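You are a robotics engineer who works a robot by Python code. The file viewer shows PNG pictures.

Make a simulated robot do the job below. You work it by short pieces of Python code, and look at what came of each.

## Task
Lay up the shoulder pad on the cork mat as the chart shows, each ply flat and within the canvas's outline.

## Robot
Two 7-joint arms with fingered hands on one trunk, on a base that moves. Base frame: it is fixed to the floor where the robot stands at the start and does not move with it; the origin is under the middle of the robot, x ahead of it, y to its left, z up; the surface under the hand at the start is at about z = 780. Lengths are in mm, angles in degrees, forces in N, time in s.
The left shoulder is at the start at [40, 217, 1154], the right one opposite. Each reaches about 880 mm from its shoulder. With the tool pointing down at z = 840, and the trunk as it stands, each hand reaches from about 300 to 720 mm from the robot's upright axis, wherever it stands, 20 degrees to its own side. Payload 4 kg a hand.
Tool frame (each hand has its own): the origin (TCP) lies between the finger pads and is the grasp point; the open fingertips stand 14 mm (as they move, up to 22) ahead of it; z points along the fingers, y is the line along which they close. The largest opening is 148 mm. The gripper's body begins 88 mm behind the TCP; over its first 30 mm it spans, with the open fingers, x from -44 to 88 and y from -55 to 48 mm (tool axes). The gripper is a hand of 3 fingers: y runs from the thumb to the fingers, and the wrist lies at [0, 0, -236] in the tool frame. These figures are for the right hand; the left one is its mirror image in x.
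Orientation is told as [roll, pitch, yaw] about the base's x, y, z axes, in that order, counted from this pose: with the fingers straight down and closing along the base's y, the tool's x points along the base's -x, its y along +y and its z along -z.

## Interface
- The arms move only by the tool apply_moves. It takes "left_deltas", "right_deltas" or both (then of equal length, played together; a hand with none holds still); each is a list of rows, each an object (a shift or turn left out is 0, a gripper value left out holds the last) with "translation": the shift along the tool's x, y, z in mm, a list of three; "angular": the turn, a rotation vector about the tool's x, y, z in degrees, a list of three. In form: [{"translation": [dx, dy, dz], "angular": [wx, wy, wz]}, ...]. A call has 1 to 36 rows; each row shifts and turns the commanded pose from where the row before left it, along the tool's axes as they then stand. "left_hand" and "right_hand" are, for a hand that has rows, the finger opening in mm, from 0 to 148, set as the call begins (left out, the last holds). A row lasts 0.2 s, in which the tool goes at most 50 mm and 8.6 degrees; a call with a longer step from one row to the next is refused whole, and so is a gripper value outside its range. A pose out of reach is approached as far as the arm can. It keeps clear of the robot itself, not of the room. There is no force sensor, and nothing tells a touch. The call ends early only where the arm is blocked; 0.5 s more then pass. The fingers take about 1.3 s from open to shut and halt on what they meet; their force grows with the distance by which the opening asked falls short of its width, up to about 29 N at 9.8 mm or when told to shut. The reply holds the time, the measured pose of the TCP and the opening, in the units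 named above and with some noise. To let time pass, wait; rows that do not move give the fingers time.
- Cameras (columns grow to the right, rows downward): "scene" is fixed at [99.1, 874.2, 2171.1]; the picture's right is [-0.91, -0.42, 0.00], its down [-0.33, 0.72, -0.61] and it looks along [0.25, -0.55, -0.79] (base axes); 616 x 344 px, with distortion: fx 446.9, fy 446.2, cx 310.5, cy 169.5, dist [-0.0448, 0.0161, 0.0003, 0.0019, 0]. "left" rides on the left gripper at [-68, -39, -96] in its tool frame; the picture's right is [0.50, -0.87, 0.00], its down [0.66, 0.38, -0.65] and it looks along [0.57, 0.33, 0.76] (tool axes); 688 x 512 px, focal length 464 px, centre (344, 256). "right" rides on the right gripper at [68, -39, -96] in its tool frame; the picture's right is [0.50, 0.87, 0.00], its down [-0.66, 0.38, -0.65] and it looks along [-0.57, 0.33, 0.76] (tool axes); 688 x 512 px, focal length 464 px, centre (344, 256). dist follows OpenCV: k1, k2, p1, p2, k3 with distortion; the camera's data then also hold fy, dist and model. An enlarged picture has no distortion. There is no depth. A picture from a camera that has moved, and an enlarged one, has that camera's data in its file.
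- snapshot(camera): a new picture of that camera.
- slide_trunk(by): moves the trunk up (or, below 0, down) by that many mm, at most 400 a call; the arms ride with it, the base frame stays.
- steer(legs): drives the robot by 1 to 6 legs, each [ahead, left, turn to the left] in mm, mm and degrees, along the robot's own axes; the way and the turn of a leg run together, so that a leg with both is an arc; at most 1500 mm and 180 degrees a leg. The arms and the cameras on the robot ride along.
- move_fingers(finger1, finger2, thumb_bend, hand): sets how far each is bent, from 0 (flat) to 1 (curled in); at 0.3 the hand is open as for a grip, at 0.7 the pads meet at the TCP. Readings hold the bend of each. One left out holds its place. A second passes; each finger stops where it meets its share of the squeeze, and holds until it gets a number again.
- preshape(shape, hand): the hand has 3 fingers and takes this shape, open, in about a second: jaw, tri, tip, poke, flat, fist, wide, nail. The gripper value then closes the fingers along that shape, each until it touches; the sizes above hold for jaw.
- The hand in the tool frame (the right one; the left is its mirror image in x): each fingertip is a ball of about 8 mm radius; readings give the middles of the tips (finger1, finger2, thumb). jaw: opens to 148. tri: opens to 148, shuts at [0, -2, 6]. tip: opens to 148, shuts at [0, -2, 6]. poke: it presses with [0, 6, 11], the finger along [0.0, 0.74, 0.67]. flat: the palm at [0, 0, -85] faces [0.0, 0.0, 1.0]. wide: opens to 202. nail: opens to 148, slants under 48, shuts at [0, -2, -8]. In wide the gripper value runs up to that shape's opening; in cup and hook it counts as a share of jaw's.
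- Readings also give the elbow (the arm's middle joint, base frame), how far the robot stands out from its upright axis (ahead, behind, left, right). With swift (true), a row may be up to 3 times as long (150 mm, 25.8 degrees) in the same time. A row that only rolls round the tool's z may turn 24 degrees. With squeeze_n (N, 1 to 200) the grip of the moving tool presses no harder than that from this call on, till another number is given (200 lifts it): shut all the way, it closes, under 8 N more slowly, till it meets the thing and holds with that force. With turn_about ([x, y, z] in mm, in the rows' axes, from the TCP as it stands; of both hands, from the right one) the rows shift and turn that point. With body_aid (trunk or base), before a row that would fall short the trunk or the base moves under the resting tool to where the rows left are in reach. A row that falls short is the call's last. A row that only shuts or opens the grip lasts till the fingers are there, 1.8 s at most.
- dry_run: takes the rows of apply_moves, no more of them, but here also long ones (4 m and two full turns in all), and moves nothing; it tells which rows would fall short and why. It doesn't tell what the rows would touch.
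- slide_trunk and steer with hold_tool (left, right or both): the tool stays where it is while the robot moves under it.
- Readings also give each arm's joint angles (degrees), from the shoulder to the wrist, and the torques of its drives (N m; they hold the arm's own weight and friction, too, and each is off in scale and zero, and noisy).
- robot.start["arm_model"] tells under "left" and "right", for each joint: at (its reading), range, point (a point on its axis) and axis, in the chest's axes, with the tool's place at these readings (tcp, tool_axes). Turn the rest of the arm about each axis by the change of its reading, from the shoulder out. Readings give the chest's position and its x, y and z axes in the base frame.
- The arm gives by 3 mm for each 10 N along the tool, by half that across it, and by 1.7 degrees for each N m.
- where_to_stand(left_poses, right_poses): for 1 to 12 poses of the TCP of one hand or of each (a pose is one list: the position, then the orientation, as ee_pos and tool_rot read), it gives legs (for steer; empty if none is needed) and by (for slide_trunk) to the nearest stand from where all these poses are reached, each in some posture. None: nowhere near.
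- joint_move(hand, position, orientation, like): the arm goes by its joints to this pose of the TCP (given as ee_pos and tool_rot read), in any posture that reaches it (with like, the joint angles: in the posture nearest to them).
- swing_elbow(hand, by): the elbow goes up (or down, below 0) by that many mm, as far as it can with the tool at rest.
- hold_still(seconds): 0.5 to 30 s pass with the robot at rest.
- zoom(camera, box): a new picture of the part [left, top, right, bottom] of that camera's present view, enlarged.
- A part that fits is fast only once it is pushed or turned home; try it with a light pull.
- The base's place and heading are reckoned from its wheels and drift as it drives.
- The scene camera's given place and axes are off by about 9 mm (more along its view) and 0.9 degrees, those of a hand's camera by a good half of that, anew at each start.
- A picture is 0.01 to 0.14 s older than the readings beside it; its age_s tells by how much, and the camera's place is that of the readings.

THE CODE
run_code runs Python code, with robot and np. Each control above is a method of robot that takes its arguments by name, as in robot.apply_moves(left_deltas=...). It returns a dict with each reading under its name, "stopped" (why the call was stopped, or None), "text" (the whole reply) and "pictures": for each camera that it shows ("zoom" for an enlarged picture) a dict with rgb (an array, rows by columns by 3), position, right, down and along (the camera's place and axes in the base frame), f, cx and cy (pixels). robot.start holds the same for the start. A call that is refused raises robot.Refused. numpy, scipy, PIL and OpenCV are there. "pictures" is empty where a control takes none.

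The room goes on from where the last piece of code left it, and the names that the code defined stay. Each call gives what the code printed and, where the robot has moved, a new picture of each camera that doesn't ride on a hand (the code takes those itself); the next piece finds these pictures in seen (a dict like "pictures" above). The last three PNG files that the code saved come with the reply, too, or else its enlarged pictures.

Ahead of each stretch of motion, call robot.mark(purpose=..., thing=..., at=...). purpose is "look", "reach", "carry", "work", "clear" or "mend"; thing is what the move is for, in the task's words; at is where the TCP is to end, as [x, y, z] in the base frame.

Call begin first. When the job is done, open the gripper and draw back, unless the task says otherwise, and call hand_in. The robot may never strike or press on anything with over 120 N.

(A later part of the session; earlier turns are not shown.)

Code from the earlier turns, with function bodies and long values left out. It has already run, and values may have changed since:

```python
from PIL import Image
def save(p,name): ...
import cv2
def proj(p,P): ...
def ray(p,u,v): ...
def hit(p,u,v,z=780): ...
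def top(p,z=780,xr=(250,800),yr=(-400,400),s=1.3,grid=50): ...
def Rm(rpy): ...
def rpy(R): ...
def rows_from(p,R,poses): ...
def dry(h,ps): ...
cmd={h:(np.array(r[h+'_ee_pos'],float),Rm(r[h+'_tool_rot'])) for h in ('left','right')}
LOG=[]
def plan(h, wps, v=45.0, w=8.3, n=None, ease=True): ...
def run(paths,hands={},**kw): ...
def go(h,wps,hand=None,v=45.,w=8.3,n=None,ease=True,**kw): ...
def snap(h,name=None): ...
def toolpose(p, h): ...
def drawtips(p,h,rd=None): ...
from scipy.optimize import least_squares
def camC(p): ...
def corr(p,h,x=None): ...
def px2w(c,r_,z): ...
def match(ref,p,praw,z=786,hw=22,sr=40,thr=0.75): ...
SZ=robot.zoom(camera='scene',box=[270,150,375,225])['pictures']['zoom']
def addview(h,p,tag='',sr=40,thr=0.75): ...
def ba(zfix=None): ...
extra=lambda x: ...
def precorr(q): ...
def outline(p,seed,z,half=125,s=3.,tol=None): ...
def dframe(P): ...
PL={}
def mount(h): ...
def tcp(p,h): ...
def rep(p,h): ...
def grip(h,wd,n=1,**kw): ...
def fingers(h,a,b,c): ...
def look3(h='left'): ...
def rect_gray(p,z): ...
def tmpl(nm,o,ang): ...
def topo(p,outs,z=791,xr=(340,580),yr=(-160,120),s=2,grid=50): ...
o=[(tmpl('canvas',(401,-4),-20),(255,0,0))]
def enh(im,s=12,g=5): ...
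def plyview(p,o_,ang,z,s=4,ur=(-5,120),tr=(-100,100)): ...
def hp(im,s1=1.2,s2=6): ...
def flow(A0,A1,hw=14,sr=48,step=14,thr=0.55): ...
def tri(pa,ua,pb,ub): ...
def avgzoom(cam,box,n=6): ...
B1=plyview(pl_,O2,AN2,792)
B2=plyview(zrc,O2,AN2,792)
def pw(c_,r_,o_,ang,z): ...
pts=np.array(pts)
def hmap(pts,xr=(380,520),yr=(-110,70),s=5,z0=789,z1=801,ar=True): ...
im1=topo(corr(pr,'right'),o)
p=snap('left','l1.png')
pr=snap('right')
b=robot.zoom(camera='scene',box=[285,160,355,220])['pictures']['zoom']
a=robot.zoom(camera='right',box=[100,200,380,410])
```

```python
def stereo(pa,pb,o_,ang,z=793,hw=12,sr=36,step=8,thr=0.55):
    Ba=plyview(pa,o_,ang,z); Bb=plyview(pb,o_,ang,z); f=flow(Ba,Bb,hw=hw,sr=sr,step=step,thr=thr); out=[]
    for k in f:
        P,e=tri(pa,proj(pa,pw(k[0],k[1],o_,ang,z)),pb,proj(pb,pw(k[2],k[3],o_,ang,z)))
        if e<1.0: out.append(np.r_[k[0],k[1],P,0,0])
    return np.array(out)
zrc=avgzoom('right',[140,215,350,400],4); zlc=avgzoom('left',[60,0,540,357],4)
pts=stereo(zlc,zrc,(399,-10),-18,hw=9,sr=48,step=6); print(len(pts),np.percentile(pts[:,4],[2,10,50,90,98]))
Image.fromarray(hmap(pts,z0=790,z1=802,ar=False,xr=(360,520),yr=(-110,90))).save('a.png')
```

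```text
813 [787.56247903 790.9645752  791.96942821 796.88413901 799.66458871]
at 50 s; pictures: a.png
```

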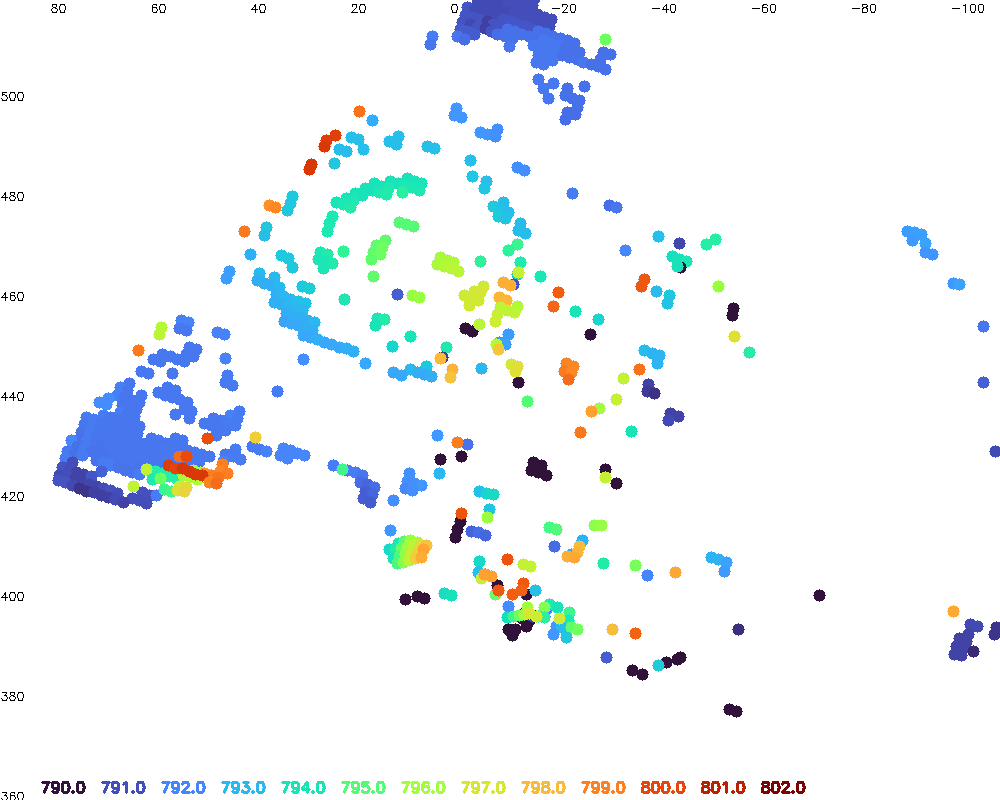

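```python
def sweep(pa,pb,xr=(355,525),yr=(-115,95),s=3,zs=np.arange(788,812,0.75),win=3.0):
    # plane sweep; first find the small sideways misfit between the views
    def hpv(p,z,dx=(0,0)):
        q=dict(p); q['position']=np.array(p['position'])+np.r_[dx,0]
        return np.clip(hp(top(q,z=z,xr=xr,yr=yr,s=s,grid=0),0.9,4),-4,4)
    def ncc(a,b):
        G=lambda v: cv2.GaussianBlur(v,(0,0),win*s); return G(a*b)/np.sqrt(G(a*a)*G(b*b)+1e-4)
    mid=np.array([np.mean(xr),np.mean(yr),792]); va=(mid-pa['position']); vb=(mid-pb['position'])
    par=va[:2]/va[2]-vb[:2]/vb[2]; side=np.array([-par[1],par[0]])/np.linalg.norm(par)
    As=[hpv(pa,z) for z in zs]; best=None
    for d in np.arange(-2,2.1,0.5):
        V=np.array([ncc(A_,hpv(pb,z,side*d)) for A_,z in zip(As,zs)])
        best=V if best is None else np.maximum(best,V)
    return zs[best.argmax(0)],best.max(0)
def showh(Z,Cf,xr=(355,525),yr=(-115,95),s=3,z0=790,z1=805,thr=0.45,up=1.6):
    lut=cv2.applyColorMap(np.arange(256,dtype=np.uint8)[:,None],cv2.COLORMAP_TURBO)[:,0,::-1]
    im=lut[(np.clip((Z-z0)/(z1-z0),0,1)*255).astype(int)].copy(); im[Cf<thr]=255
    im=cv2.resize(im,None,fx=up,fy=up,interpolation=cv2.INTER_NEAREST); s=s*up
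    for x_ in range(360,xr[1],20): cv2.putText(im,str(x_),(0,int((xr[1]-x_)*s)),0,0.4,(0,0,0),1)
    for y_ in range(-100,yr[1],20): cv2.putText(im,str(y_),(int((yr[1]-y_)*s),12),0,0.4,(0,0,0),1)
    im=np.vstack([im,np.full((24,im.shape[1],3),255,np.uint8)])
    for i in range(11): cv2.putText(im,'%.1f'%(z0+i*(z1-z0)/10),(40+i*70,im.shape[0]-6),0,0.5,[int(v) for v in lut[int(i*25.5)]],2)
    return im
Z,Cf=sweep(zlc,zrc); Image.fromarray(showh(Z,Cf)).save('a.png')
```

```text
at 50 s; pictures: a.png
```

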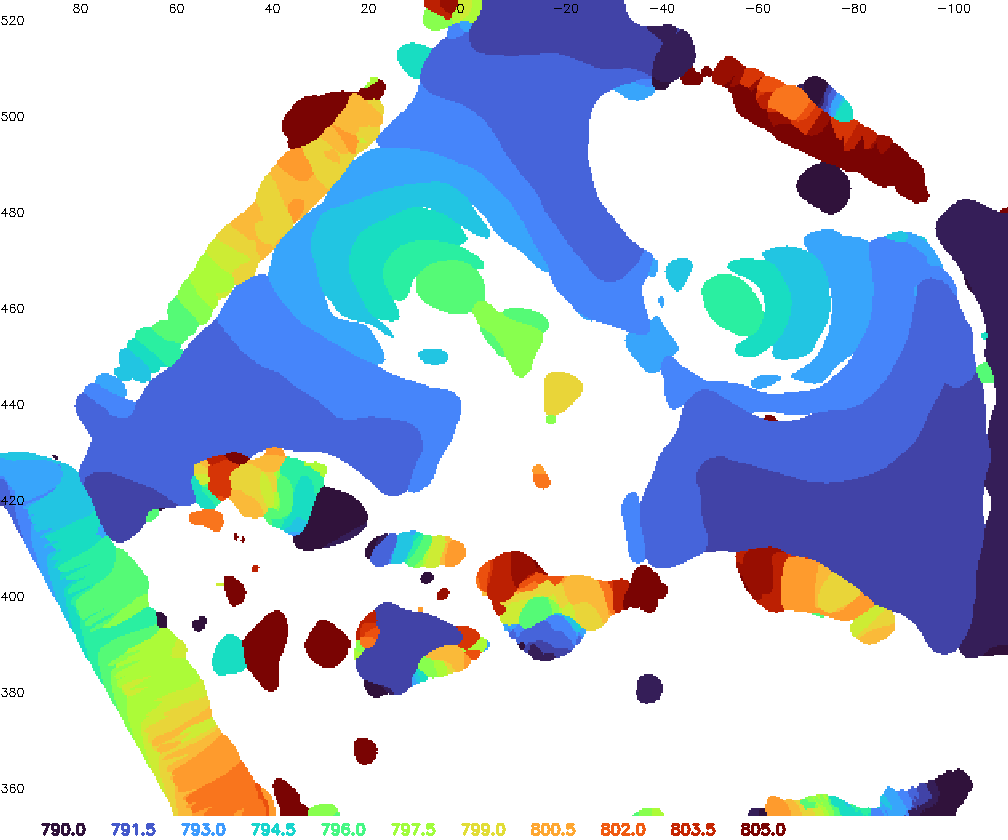

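```python
robot.mark(purpose='mend',thing='canvas base',at=[442,-21,802])
r=go('left',[[445,-17,825,130],[442,-21,815,135]],hand=54,v=25)
r=go('left',[[442,-21,801.5,135]],v=8)
p=snap('left','l1.png'); rep(p,'left'); pr=snap('right')
a=robot.zoom(camera='right',box=[100,200,380,410]); Image.fromarray(a['pictures']['zoom']['rgb'][::-1,::-1]).save('a.png')
Image.fromarray(np.hstack([topo(corr(p,'left'),o),topo(corr(pr,'right'),o)])).save('b.png')
```

```text
left cmd [442. -21. 815.   0.   0. 135.] meas [442.0, -20.8, 816.8] [-0.1, -0.2, 135.0] w 53.5 bend [0.55, 0.56, 0.56] 
  tips [[-29.9, 18.0, 5.6], [30.0, 18.0, 6.2], [0.2, -35.6, 6.2]] 
  q [69.9, 23.1, -85.4, 118.2, -147.6, 117.7, 109.0] tau [16.4, 0.33, 5.7, 2.07, 0.0, -0.13, 0.0]
left cmd [442.  -21.  801.5   0.    0.  135. ] meas [440.2, -20.3, 803.9] [0.2, 0.1, 135.0] w 54.3 bend [0.56, 0.56, 0.55] 
  tips [[-30.3, 18.0, 6.5], [29.6, 16.8, 5.8], [0.2, -35.6, 6.2]] 
  q [68.5, 23.2, -86.0, 117.5, -148.7, 116.3, 109.1] tau [13.11, 0.22, 3.35, 0.75, -0.08, -0.25, 0.02]
left true tcp [441.6 -20.3 804.2] [8.0000e-02 1.4000e-01 1.3506e+02] minus cmd [-0.4  0.7  2.7]
at 53 s; pictures: scene, l1.png, a.png, b.png
```

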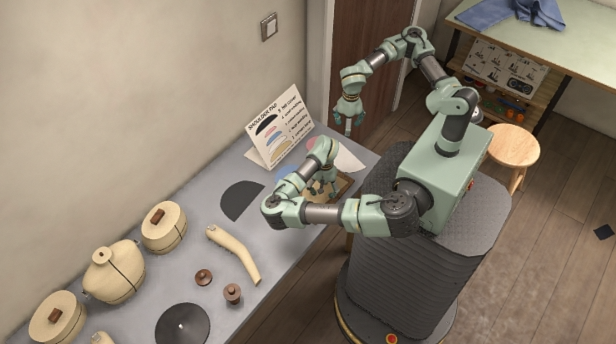

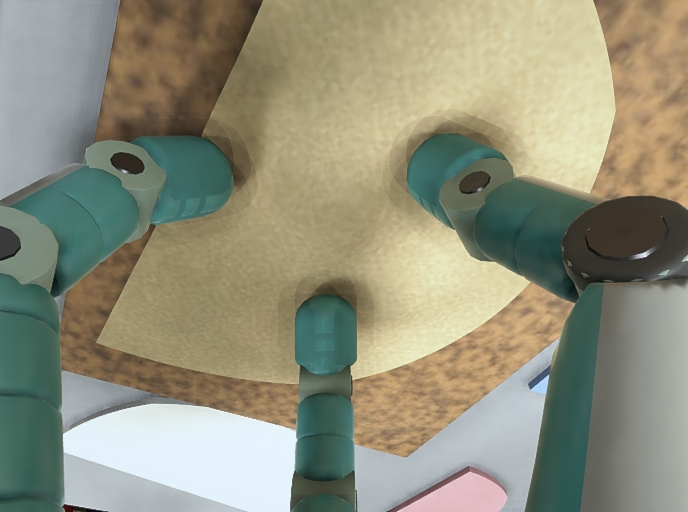

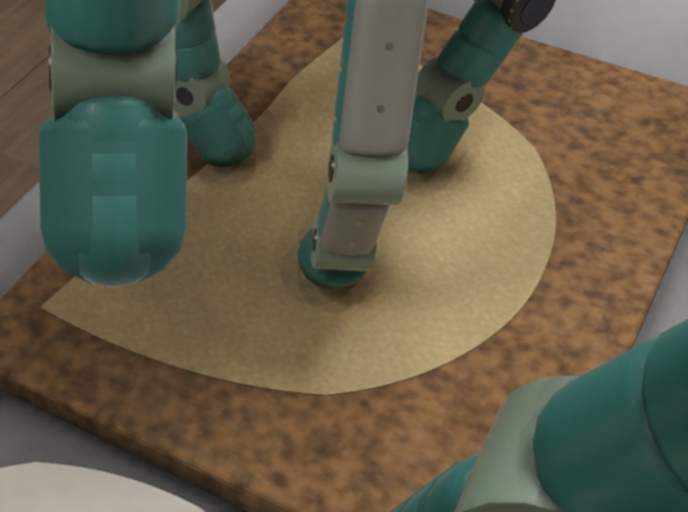

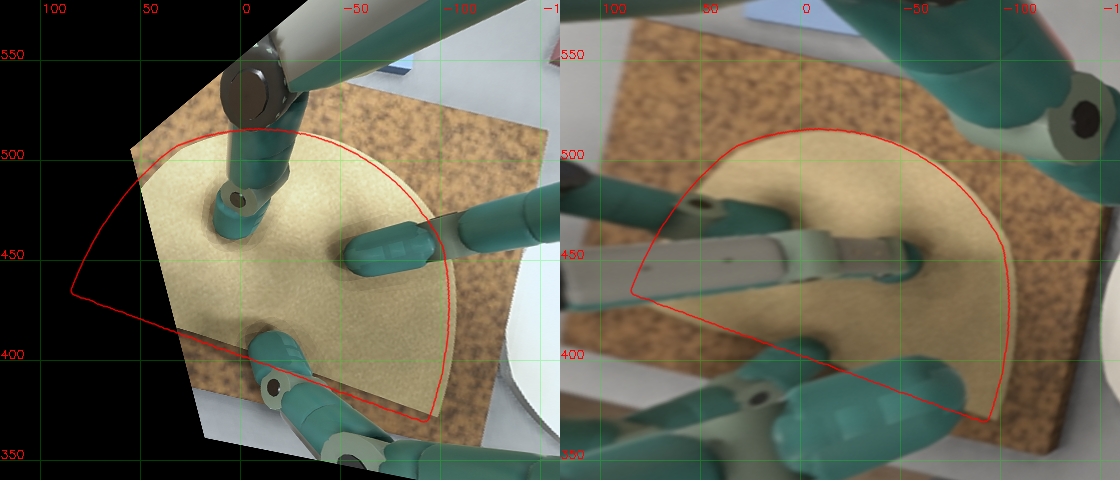

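```python
zl0=avgzoom('left',[60,0,620,417],3); zr0=avgzoom('right',[140,215,350,400],3)
Z,Cf=sweep(zl0,zr0); h0=showh(Z,Cf)
r=robot.hold_still(seconds=15); LOG.append(r)
zl1=avgzoom('left',[60,0,620,417],3); zr1=avgzoom('right',[140,215,350,400],3)
Z,Cf=sweep(zl1,zr1); Image.fromarray(np.hstack([h0,showh(Z,Cf)])).save('a.png')
d=np.abs(zr1['rgb'].astype(int)-zr0['rgb']).mean(2); d2=np.abs(zl1['rgb'].astype(int)-zl0['rgb']).mean(2)
Image.fromarray(np.clip(np.hstack([d,d2])*12,0,255).astype(np.uint8)).save('b.png')
```

```text
at 68 s; pictures: scene, b.png
```

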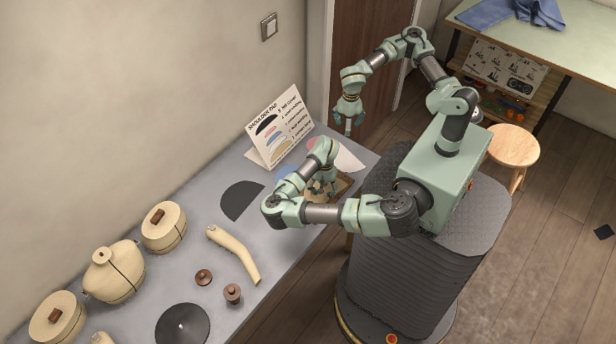

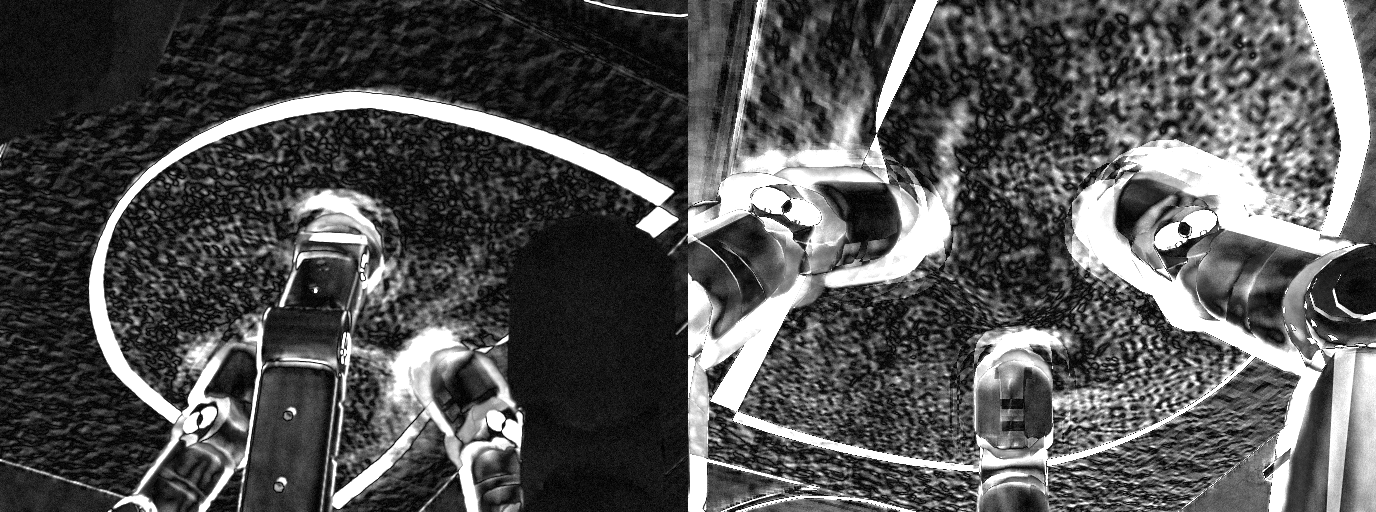

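```python
print(r['left_width'],r['left_bend'],r['left_fingertips'],r['left_joint torques'])
p=snap('left','l1.png'); rep(p,'left'); pr=snap('right')
a=robot.zoom(camera='right',box=[100,200,380,410]); Image.fromarray(a['pictures']['zoom']['rgb'][::-1,::-1]).save('c.png')
Image.fromarray(np.hstack([h0,showh(Z,Cf)])).save('d.png')
```

```text
46.3 [0.59, 0.59, 0.58] [[-25.0, 14.4, 5.2], [24.8, 14.4, 5.2], [0.3, -29.0, 5.2]] [13.95, 0.37, 3.62, 1.14, 0.09, -0.1, 0.03]
left true tcp [442.2 -21.5 804.3] [-5.0000e-02  1.9000e-01  1.3505e+02] minus cmd [ 0.2 -0.5  2.8]
at 68 s; pictures: l1.png, c.png
```

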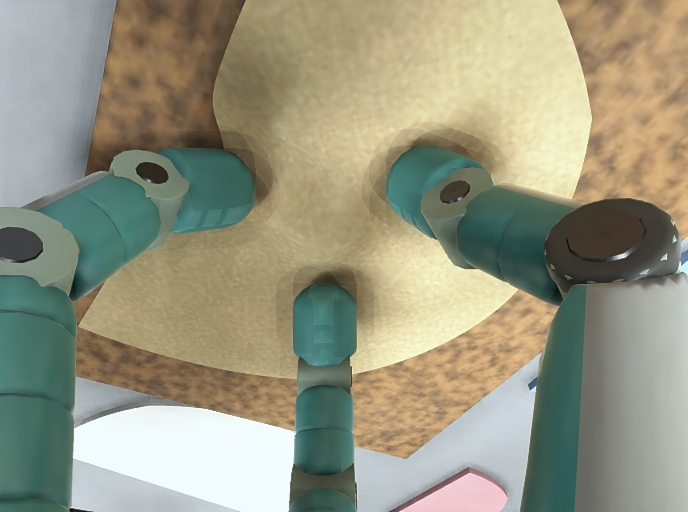

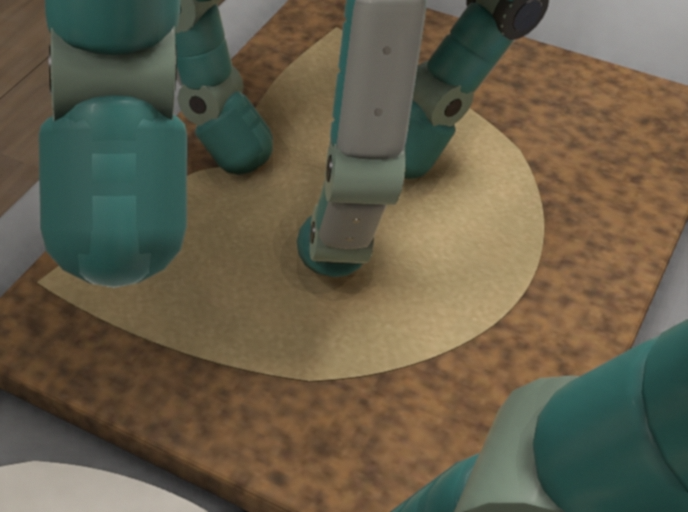

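```python
fingers('left',0.535,0.535,0.535)
p=snap('left','l1.png'); rep(p,'left'); pr=snap('right')
a=robot.zoom(camera='right',box=[100,200,380,410]); Image.fromarray(a['pictures']['zoom']['rgb'][::-1,::-1]).save('c.png')
zl1=avgzoom('left',[60,0,620,417],3); zr1=avgzoom('right',[140,215,350,400],3)
Z,Cf=sweep(zl1,zr1); Image.fromarray(np.hstack([h0,showh(Z,Cf)])).save('e.png')
```

```text
47.5 [0.55, 0.55, 0.54] [[-31.2, 18.1, 6.2], [31.2, 18.1, 5.3], [-0.2, -35.7, 6.4]] 69.3 [13.65, 0.94, 3.72, 0.84, 0.02, -0.09, 0.01]
left true tcp [441.4 -21.1 803.3] [1.0000e-02 2.0000e-01 1.3489e+02] minus cmd [-0.6 -0.1  1.8]
at 69 s; pictures: scene, l1.png, c.png
```

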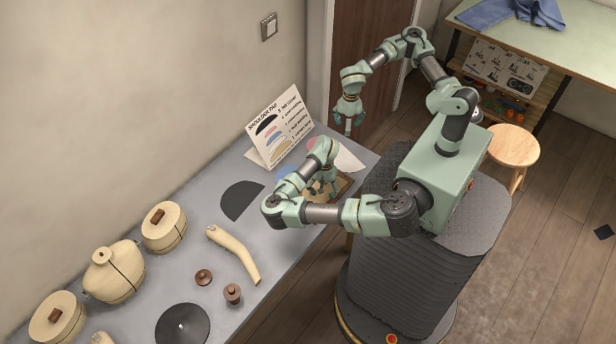

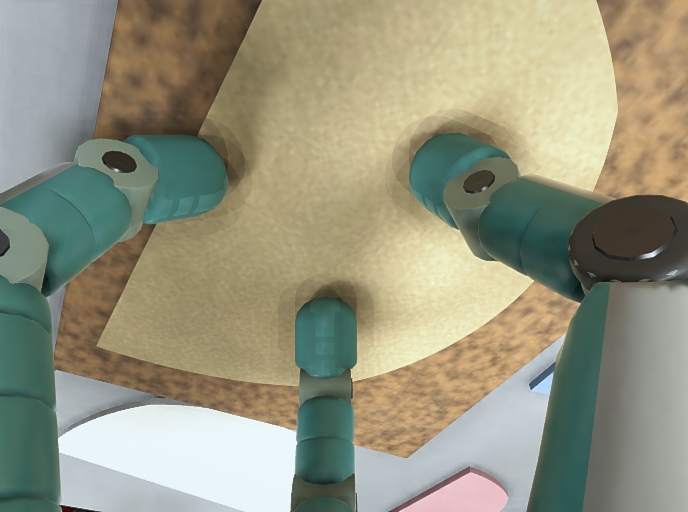

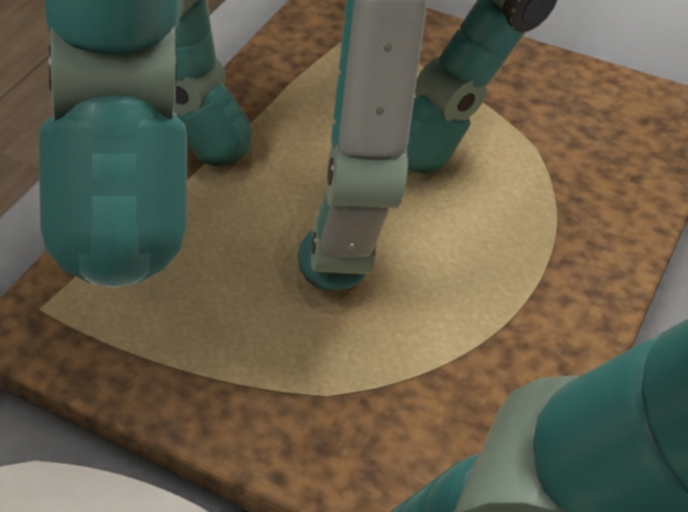

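View /workdir/runs/start0/e.png

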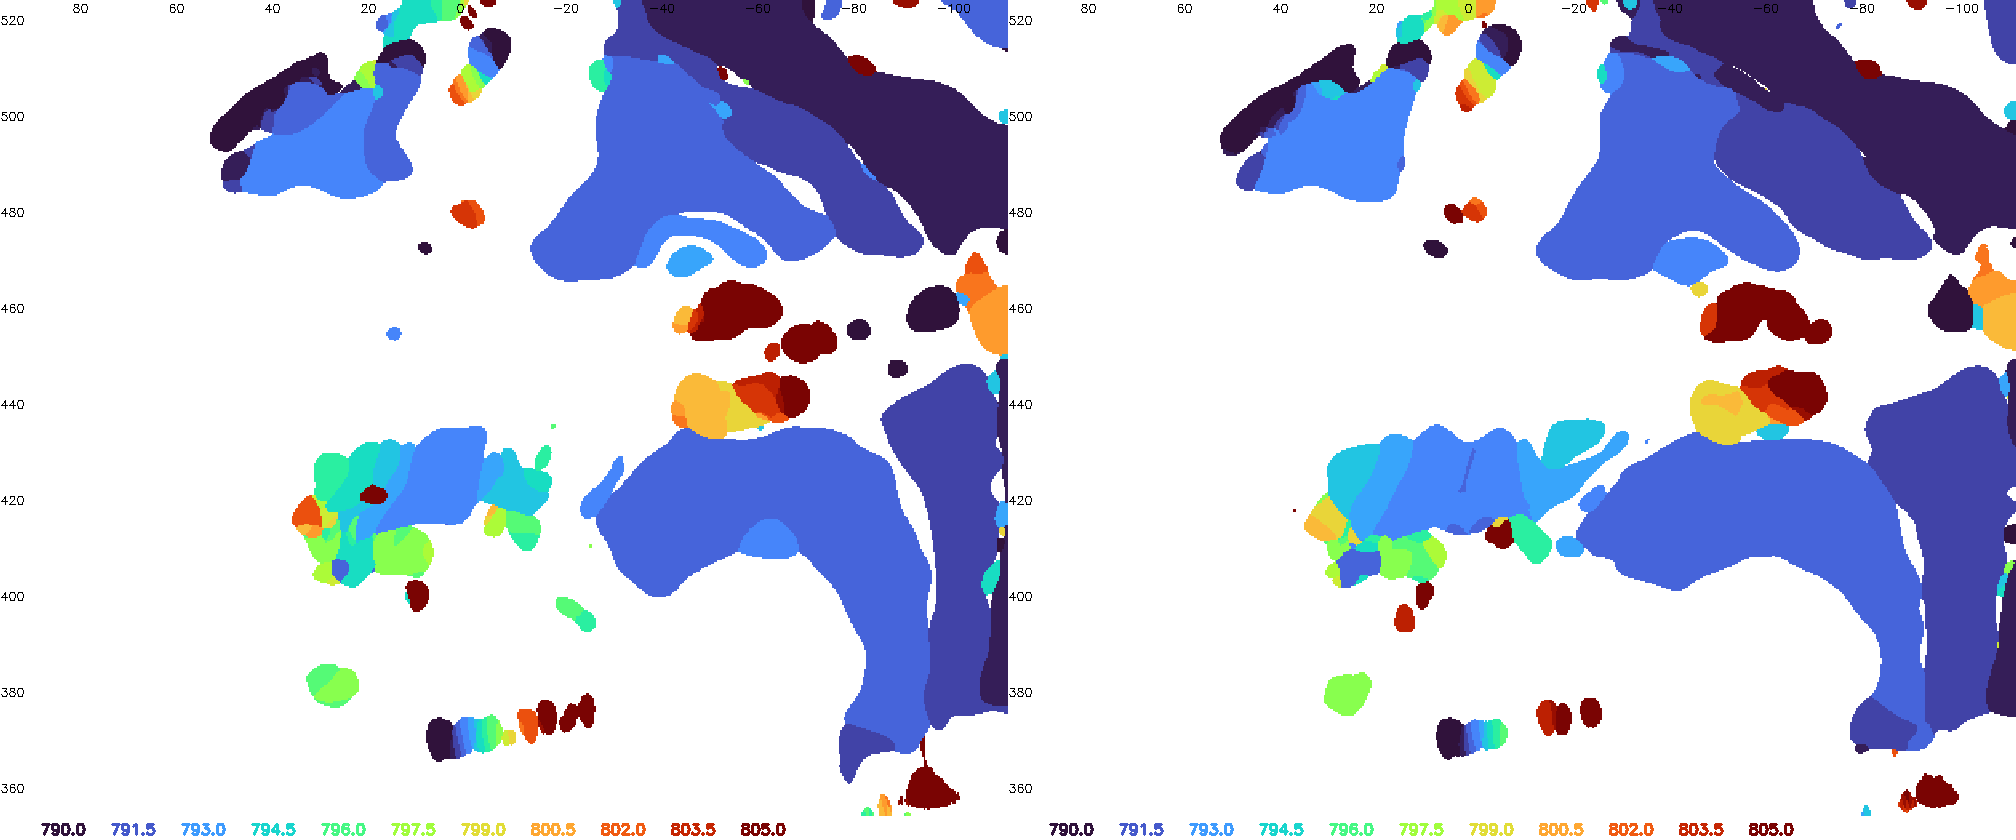

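```python
r=robot.hold_still(seconds=4); LOG.append(r); print(r['left_bend'],r['left_fingertips'])
robot.mark(purpose='clear',thing='canvas base',at=[515,140,915])
r=go('left',[[442,-21,822,135],[470,40,880,115],[515,140,915,92]],v=35)
p=snap('left','l1.png'); rep(p,'left'); pr=snap('right'); b=robot.zoom(camera='scene',box=[285,160,355,220])['pictures']['zoom']
Image.fromarray(np.hstack([topo(corr(p,'left'),o),topo(corr(pr,'right'),o),topo(corr(b,'scene'),o)])).save('b.png')
a=robot.zoom(camera='right',box=[100,200,380,410]); Image.fromarray(a['pictures']['zoom']['rgb'][::-1,::-1]).save('a.png')
```

```text
[0.55, 0.55, 0.54] [[-31.2, 18.1, 6.2], [31.2, 18.1, 5.3], [-0.2, -35.7, 6.4]]
left cmd [515. 140. 915.   0.   0.  92.] meas [515.1, 141.1, 915.4] [0.1, 0.2, 91.8] w 52.6 bend [0.53, 0.53, 0.53] 
  tips [[-33.9, 20.6, 5.3], [33.9, 19.3, 5.5], [0.2, -38.8, 5.8]] 
  q [88.5, 49.7, -88.2, 119.5, -126.4, 110.8, 45.9] tau [15.32, -0.19, 6.24, 0.28, -0.03, -0.05, 0.1]
left true tcp [514.9 141.4 914.7] [ 0.27  0.1  91.84] minus cmd [-0.1  1.4 -0.3]
at 76 s; pictures: scene, l1.png, b.png, a.png
```

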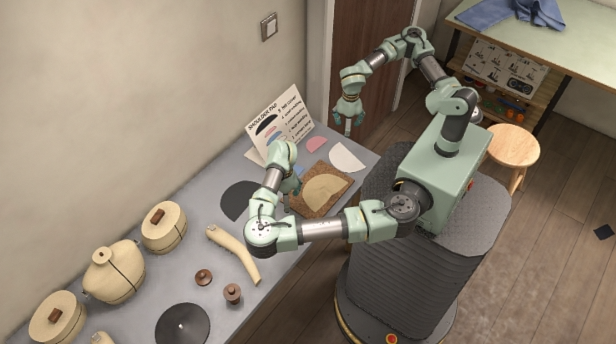

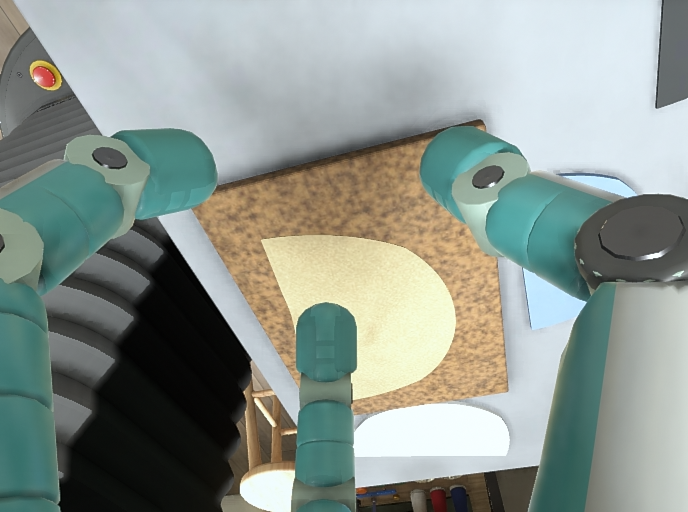

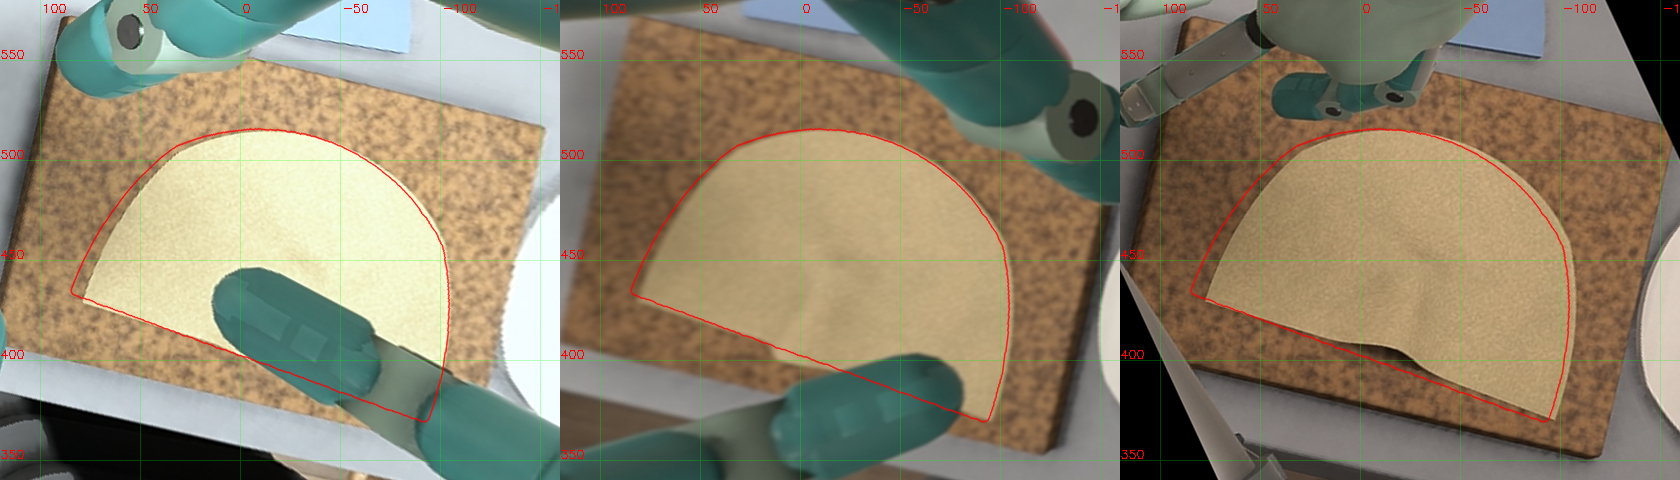

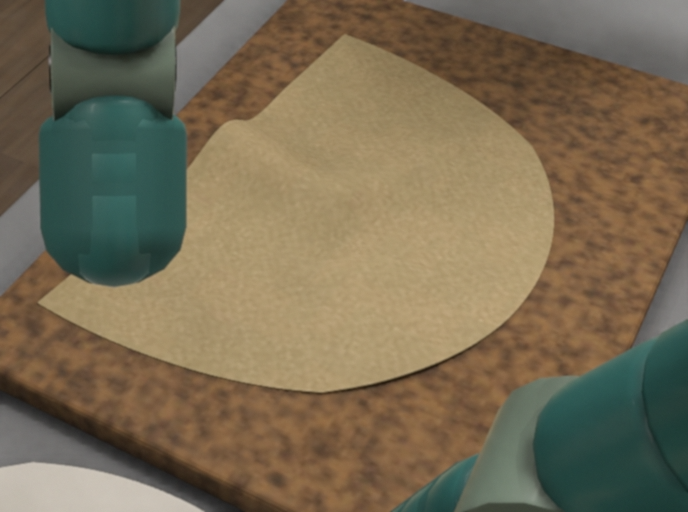

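```python
pLmat=p; prmat=pr; bmat=b
def dirs(ang):
    a=np.radians(ang); return np.array([np.cos(a),np.sin(a)]),np.array([-np.sin(a),np.cos(a)])
W=PL['white']; g=W['o']+43*dirs(W['ang'])[0]; print(g)
robot.mark(purpose='reach',thing='large wadding',at=[g[0],g[1],796])
r=go('right',[[g[0],g[1],835,W['ang']+90]],hand=30)
pr=snap('right','r1.png'); rep(pr,'right')
b=robot.zoom(camera='scene',box=[315,125,385,185])['pictures']['zoom']
ow=[(tmpl('white',W['o'],W['ang']),(255,0,0))]; kww=dict(z=783,xr=(310,530),yr=(-320,-110),s=2.5)
Image.fromarray(np.hstack([topo(corr(pr,'right'),ow,**kww),topo(corr(prmat,'right'),ow,**kww),topo(corr(SZ,'scene'),ow,**kww)])).save('b.png')
```

```text
[ 428.68339721 -204.27522831]
right cmd [ 428.7 -204.3  835.     0.     0.   152.2] meas [426.2, -208.6, 836.3] [0.0, -0.1, 152.0] w 30.8 bend [0.62, 0.62, 0.62] 
  tips [[18.8, 11.1, 6.1], [-19.8, 12.0, 5.7], [-0.1, -22.7, 5.3]] 
  q [93.3, 33.8, -110.9, 121.1, -122.8, 85.8, -9.1] tau [17.58, 0.17, 6.81, -0.03, 0.01, 0.1, -0.13]
right true tcp [ 427.8 -207.2  835.8] [-3.0000e-02 -8.0000e-02  1.5196e+02] minus cmd [-0.9 -3.   0.8]
at 79 s; pictures: scene, r1.png, b.png
```

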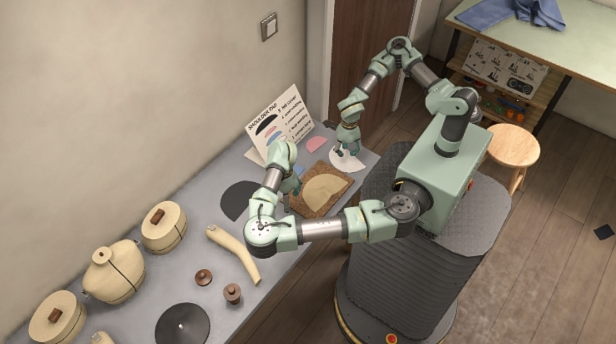

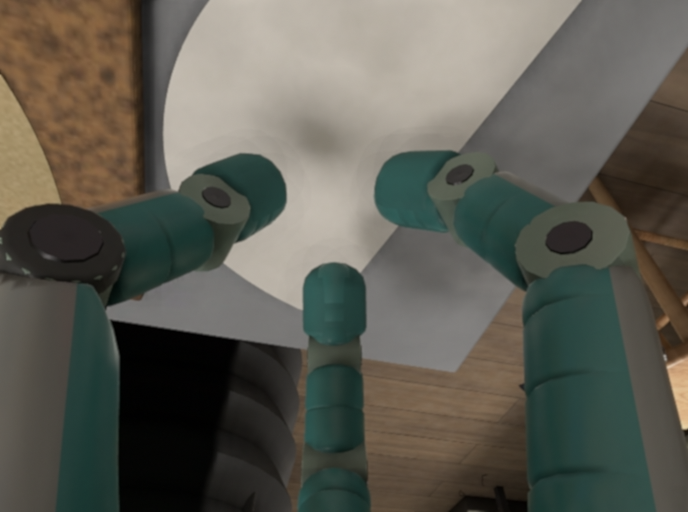

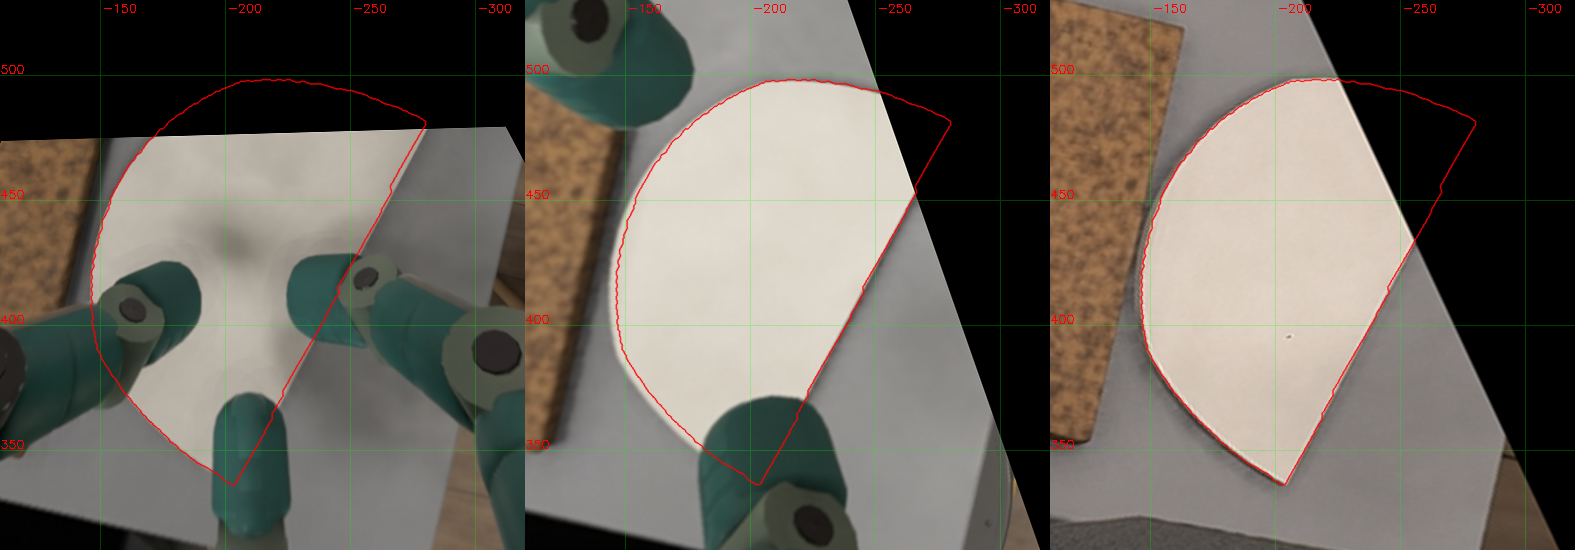

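```python
cmd['right']=(cmd['right'][0]+np.array([-0.6,-2.3,0]),cmd['right'][1])
r=go('right',[[g[0],g[1],812,W['ang']+90],[g[0],g[1],794.3,W['ang']+90]],v=12)
pr=snap('right','r0.png'); rep(pr,'right'); pickW=tcp(pr,'right'); pW0=pr
```

```text
right cmd [ 428.7 -204.3  794.3    0.     0.   152.2] meas [427.7, -202.9, 796.8] [0.0, 0.0, 152.0] w 31.4 bend [0.62, 0.62, 0.61] 
  tips [[18.8, 11.1, 6.1], [-19.8, 12.0, 5.7], [-0.2, -23.4, 4.6]] 
  q [88.6, 32.3, -112.6, 118.3, -126.8, 83.1, -7.6] tau [14.35, 0.16, 5.24, -0.04, -0.16, -0.11, -0.16]
right true tcp [ 429.  -203.1  796.3] [-2.0000e-02 -1.0000e-02  1.5214e+02] minus cmd [0.3 1.1 2. ]
at 80 s; pictures: scene, r0.png
```

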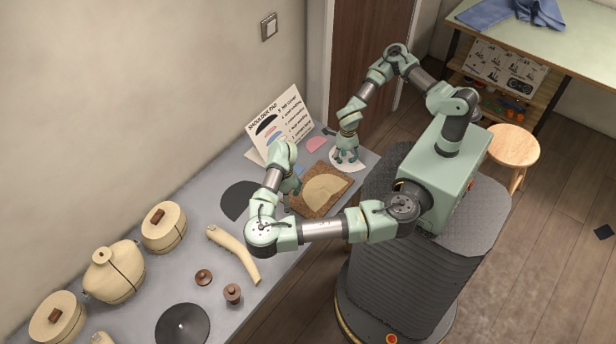

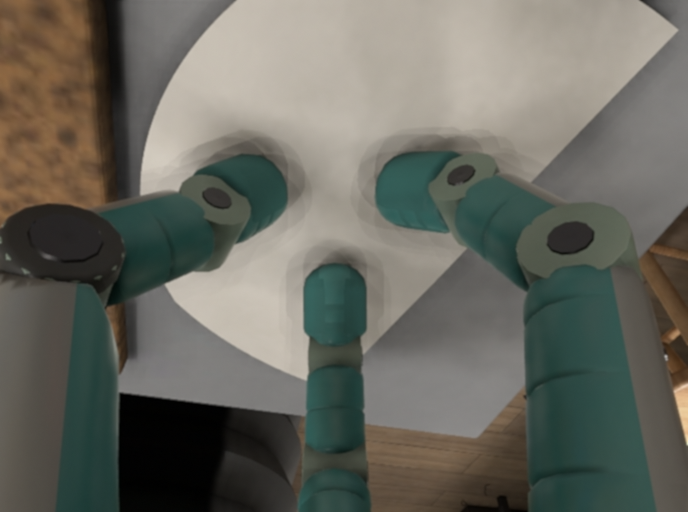

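```python
r=grip('right',6,n=6,squeeze_n=10)
pr=snap('right','r1.png'); rep(pr,'right')
b=robot.zoom(camera='scene',box=[320,130,375,180])['pictures']['zoom']; save(b,'b.png')
```

```text
right cmd [ 428.7 -204.3  794.3    0.     0.   152.2] meas [429.7, -203.1, 796.4] [-0.2, 0.1, 152.1] w 12.5 bend [0.7, 0.69, 0.67] 
  tips [[8.3, 5.5, 2.9], [-10.2, 5.8, 3.5], [-0.2, -12.4, 4.8]] 
  q [88.5, 32.3, -112.6, 118.4, -127.0, 83.0, -7.5] tau [14.95, 0.08, 5.42, -0.15, 0.02, 0.24, 0.06]
right true tcp [ 429.9 -203.4  796.4] [-1.7000e-01  6.0000e-02  1.5203e+02] minus cmd [1.2 0.8 2.1]
at 82 s; pictures: scene, r1.png, b.png
```

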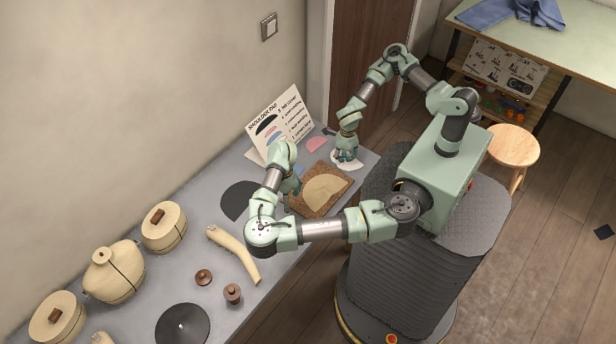

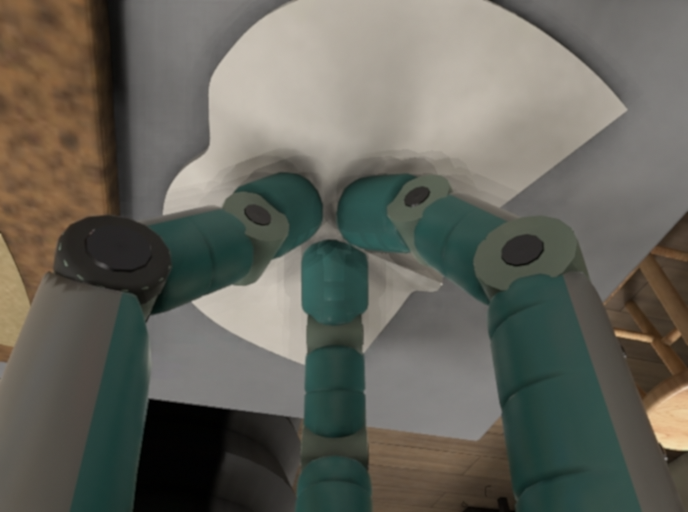

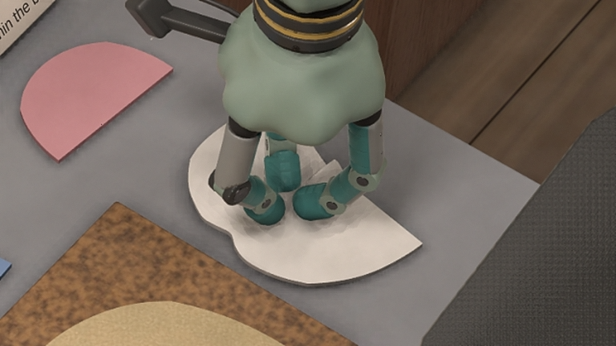

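```python
from scipy.spatial import cKDTree
def fit(nm,P,o0,a0,trim=2.0):
    Q=PL[nm]['Q']; tree=cKDTree(Q)
    def f(v):
        n,t=dirs(v[2]); D=P-v[:2]; return tree.query(np.c_[D@n,D@t])[0]
    s=least_squares(f,[o0[0],o0[1],a0],loss='cauchy',f_scale=trim*0.5,diff_step=1e-4,x_scale=[1,1,0.7]); e=f(s.x)
    return s.x,np.percentile(e,[50,80,95])
P,vis=outline(corr(bmat,'scene'),(455,-25),791.5,tol=13); Image.fromarray(vis).save('a.png')
cv,e=fit('canvas',P,(399.5,-10),-18.7); print(cv,e)
CO,CA=cv[:2],cv[2]; CP=P
def rel(nm,pose,o_=None,a_=None):
    o_=PL[nm]['o'] if o_ is None else o_; a_=PL[nm]['ang'] if a_ is None else a_
    n,t=dirs(a_); d=pose[0][:2]-o_; y=rpy(pose[1])[2]; return d@n,d@t,(y-a_+180)%360-180
def target(relv,du,dt=0):
    n,t=dirs(CA); q=CO+(du+relv[0])*n+(dt+relv[1])*t; return q[0],q[1],CA+relv[2]
rw=rel('white',pickW); tw=target(rw,8.5); print(rw,tw)
robot.mark(purpose='carry',thing='large wadding',at=[tw[0],tw[1],808])
r=go('right',[[g[0],g[1],815,152.2],[432,-192,858,147]],v=18)
pr=snap('right','r1.png'); rep(pr,'right')
b=robot.zoom(camera='scene',box=[315,125,380,180])['pictures']['zoom']; save(b,'b.png')
```

```text
[400.39337386 -10.24491845 -18.80157853] [1.00080191 3.27922465 6.77224025]
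(np.float64(44.13844336833454), np.float64(0.26599414409282574), np.float64(89.97976584609069)) (np.float64(450.3087776827082), np.float64(-26.958055042063233), np.float64(71.17818731203357))
right cmd [ 432. -192.  858.    0.    0.  147.] meas [432.4, -191.2, 857.8] [0.0, 0.0, 147.1] w 12.1 bend [0.7, 0.69, 0.67] 
  tips [[8.3, 5.5, 2.9], [-8.8, 6.8, 3.9], [-0.2, -12.4, 4.8]] 
  q [94.7, 31.7, -107.9, 120.8, -120.9, 88.9, -4.3] tau [17.31, -0.02, 7.04, -0.14, -0.02, 0.1, -0.11]
right true tcp [ 431.1 -191.7  857.3] [ 7.0000e-02 -1.0000e-01  1.4711e+02] minus cmd [-0.9  0.3 -0.7]
at 83 s; pictures: scene, a.png, r1.png, b.png
```

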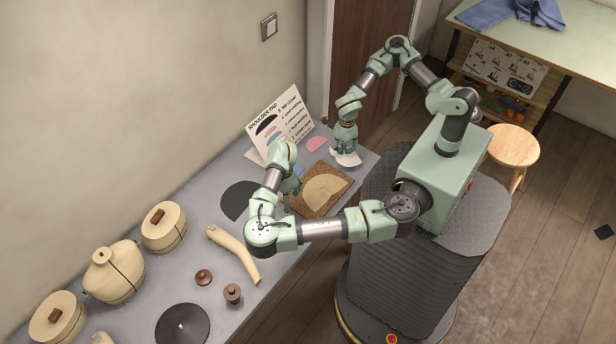

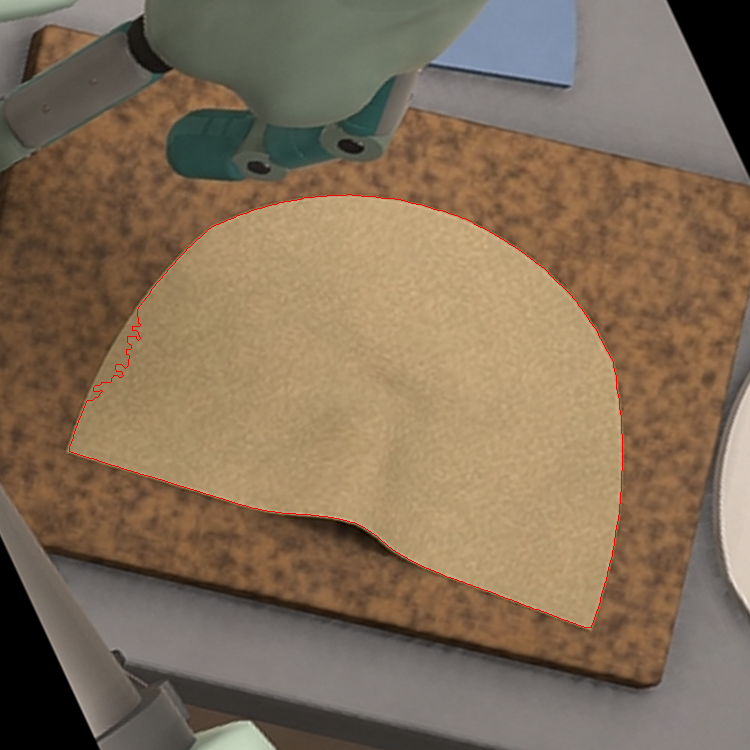

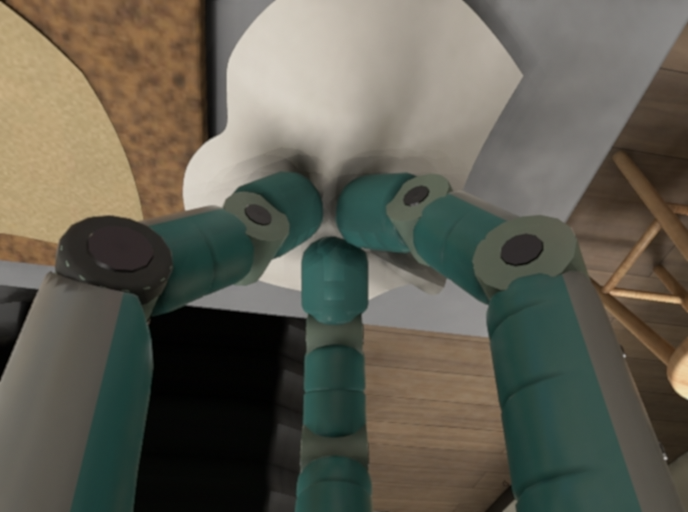

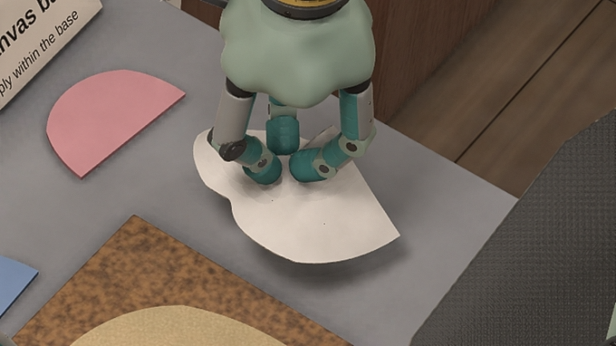

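```python
r=go('right',[[442,-110,868,108],[tw[0],tw[1],855,tw[2]]])
pr=snap('right'); rep(pr,'right'); im1=pr['rgb']
r=go('right',[[tw[0],tw[1],812,tw[2]]],v=12)
pr=snap('right'); rep(pr,'right'); p=snap('left')
Image.fromarray(np.hstack([im1,pr['rgb']])).save('r1.png')
b=robot.zoom(camera='scene',box=[285,160,355,220])['pictures']['zoom']
oc=[(tmpl('canvas',CO,CA),(255,0,0)),(tmpl('white',CO+8.5*dirs(CA)[0],CA),(0,0,255))]
Image.fromarray(np.hstack([topo(corr(p,'left'),oc,z=793),topo(corr(pr,'right'),oc,z=793),topo(corr(b,'scene'),oc,z=793)])).save('b.png')
```

```text
right cmd [450.3 -27.  855.    0.    0.   71.2] meas [450.7, -25.2, 853.6] [-0.1, 0.1, 71.2] w 12.0 bend [0.7, 0.7, 0.67] 
  tips [[10.3, 4.4, 4.7], [-7.8, 7.2, 4.0], [-0.2, -12.4, 4.8]] 
  q [83.9, 6.6, -95.0, 105.5, -130.5, 104.4, 75.2] tau [18.28, -1.01, 7.4, 0.34, -0.26, 0.23, 0.01]
right true tcp [449.7 -25.4 854.6] [-3.000e-02  2.200e-01  7.117e+01] minus cmd [-0.6  1.6 -0.4]
right cmd [450.3 -27.  812.    0.    0.   71.2] meas [450.3, -25.4, 810.3] [-0.1, 0.3, 71.2] w 11.9 bend [0.7, 0.7, 0.67] 
  tips [[10.3, 4.4, 4.7], [-7.8, 7.2, 4.0], [-0.2, -12.4, 4.8]] 
  q [79.5, 6.4, -98.0, 103.4, -133.9, 100.9, 75.8] tau [17.59, -0.32, 6.71, 0.12, -0.18, -0.01, -0.07]
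right true tcp [450.7 -25.3 810.3] [-0.1   0.12 71.29] minus cmd [ 0.4  1.7 -1.7]
at 87 s; pictures: scene, r1.png, b.png
```

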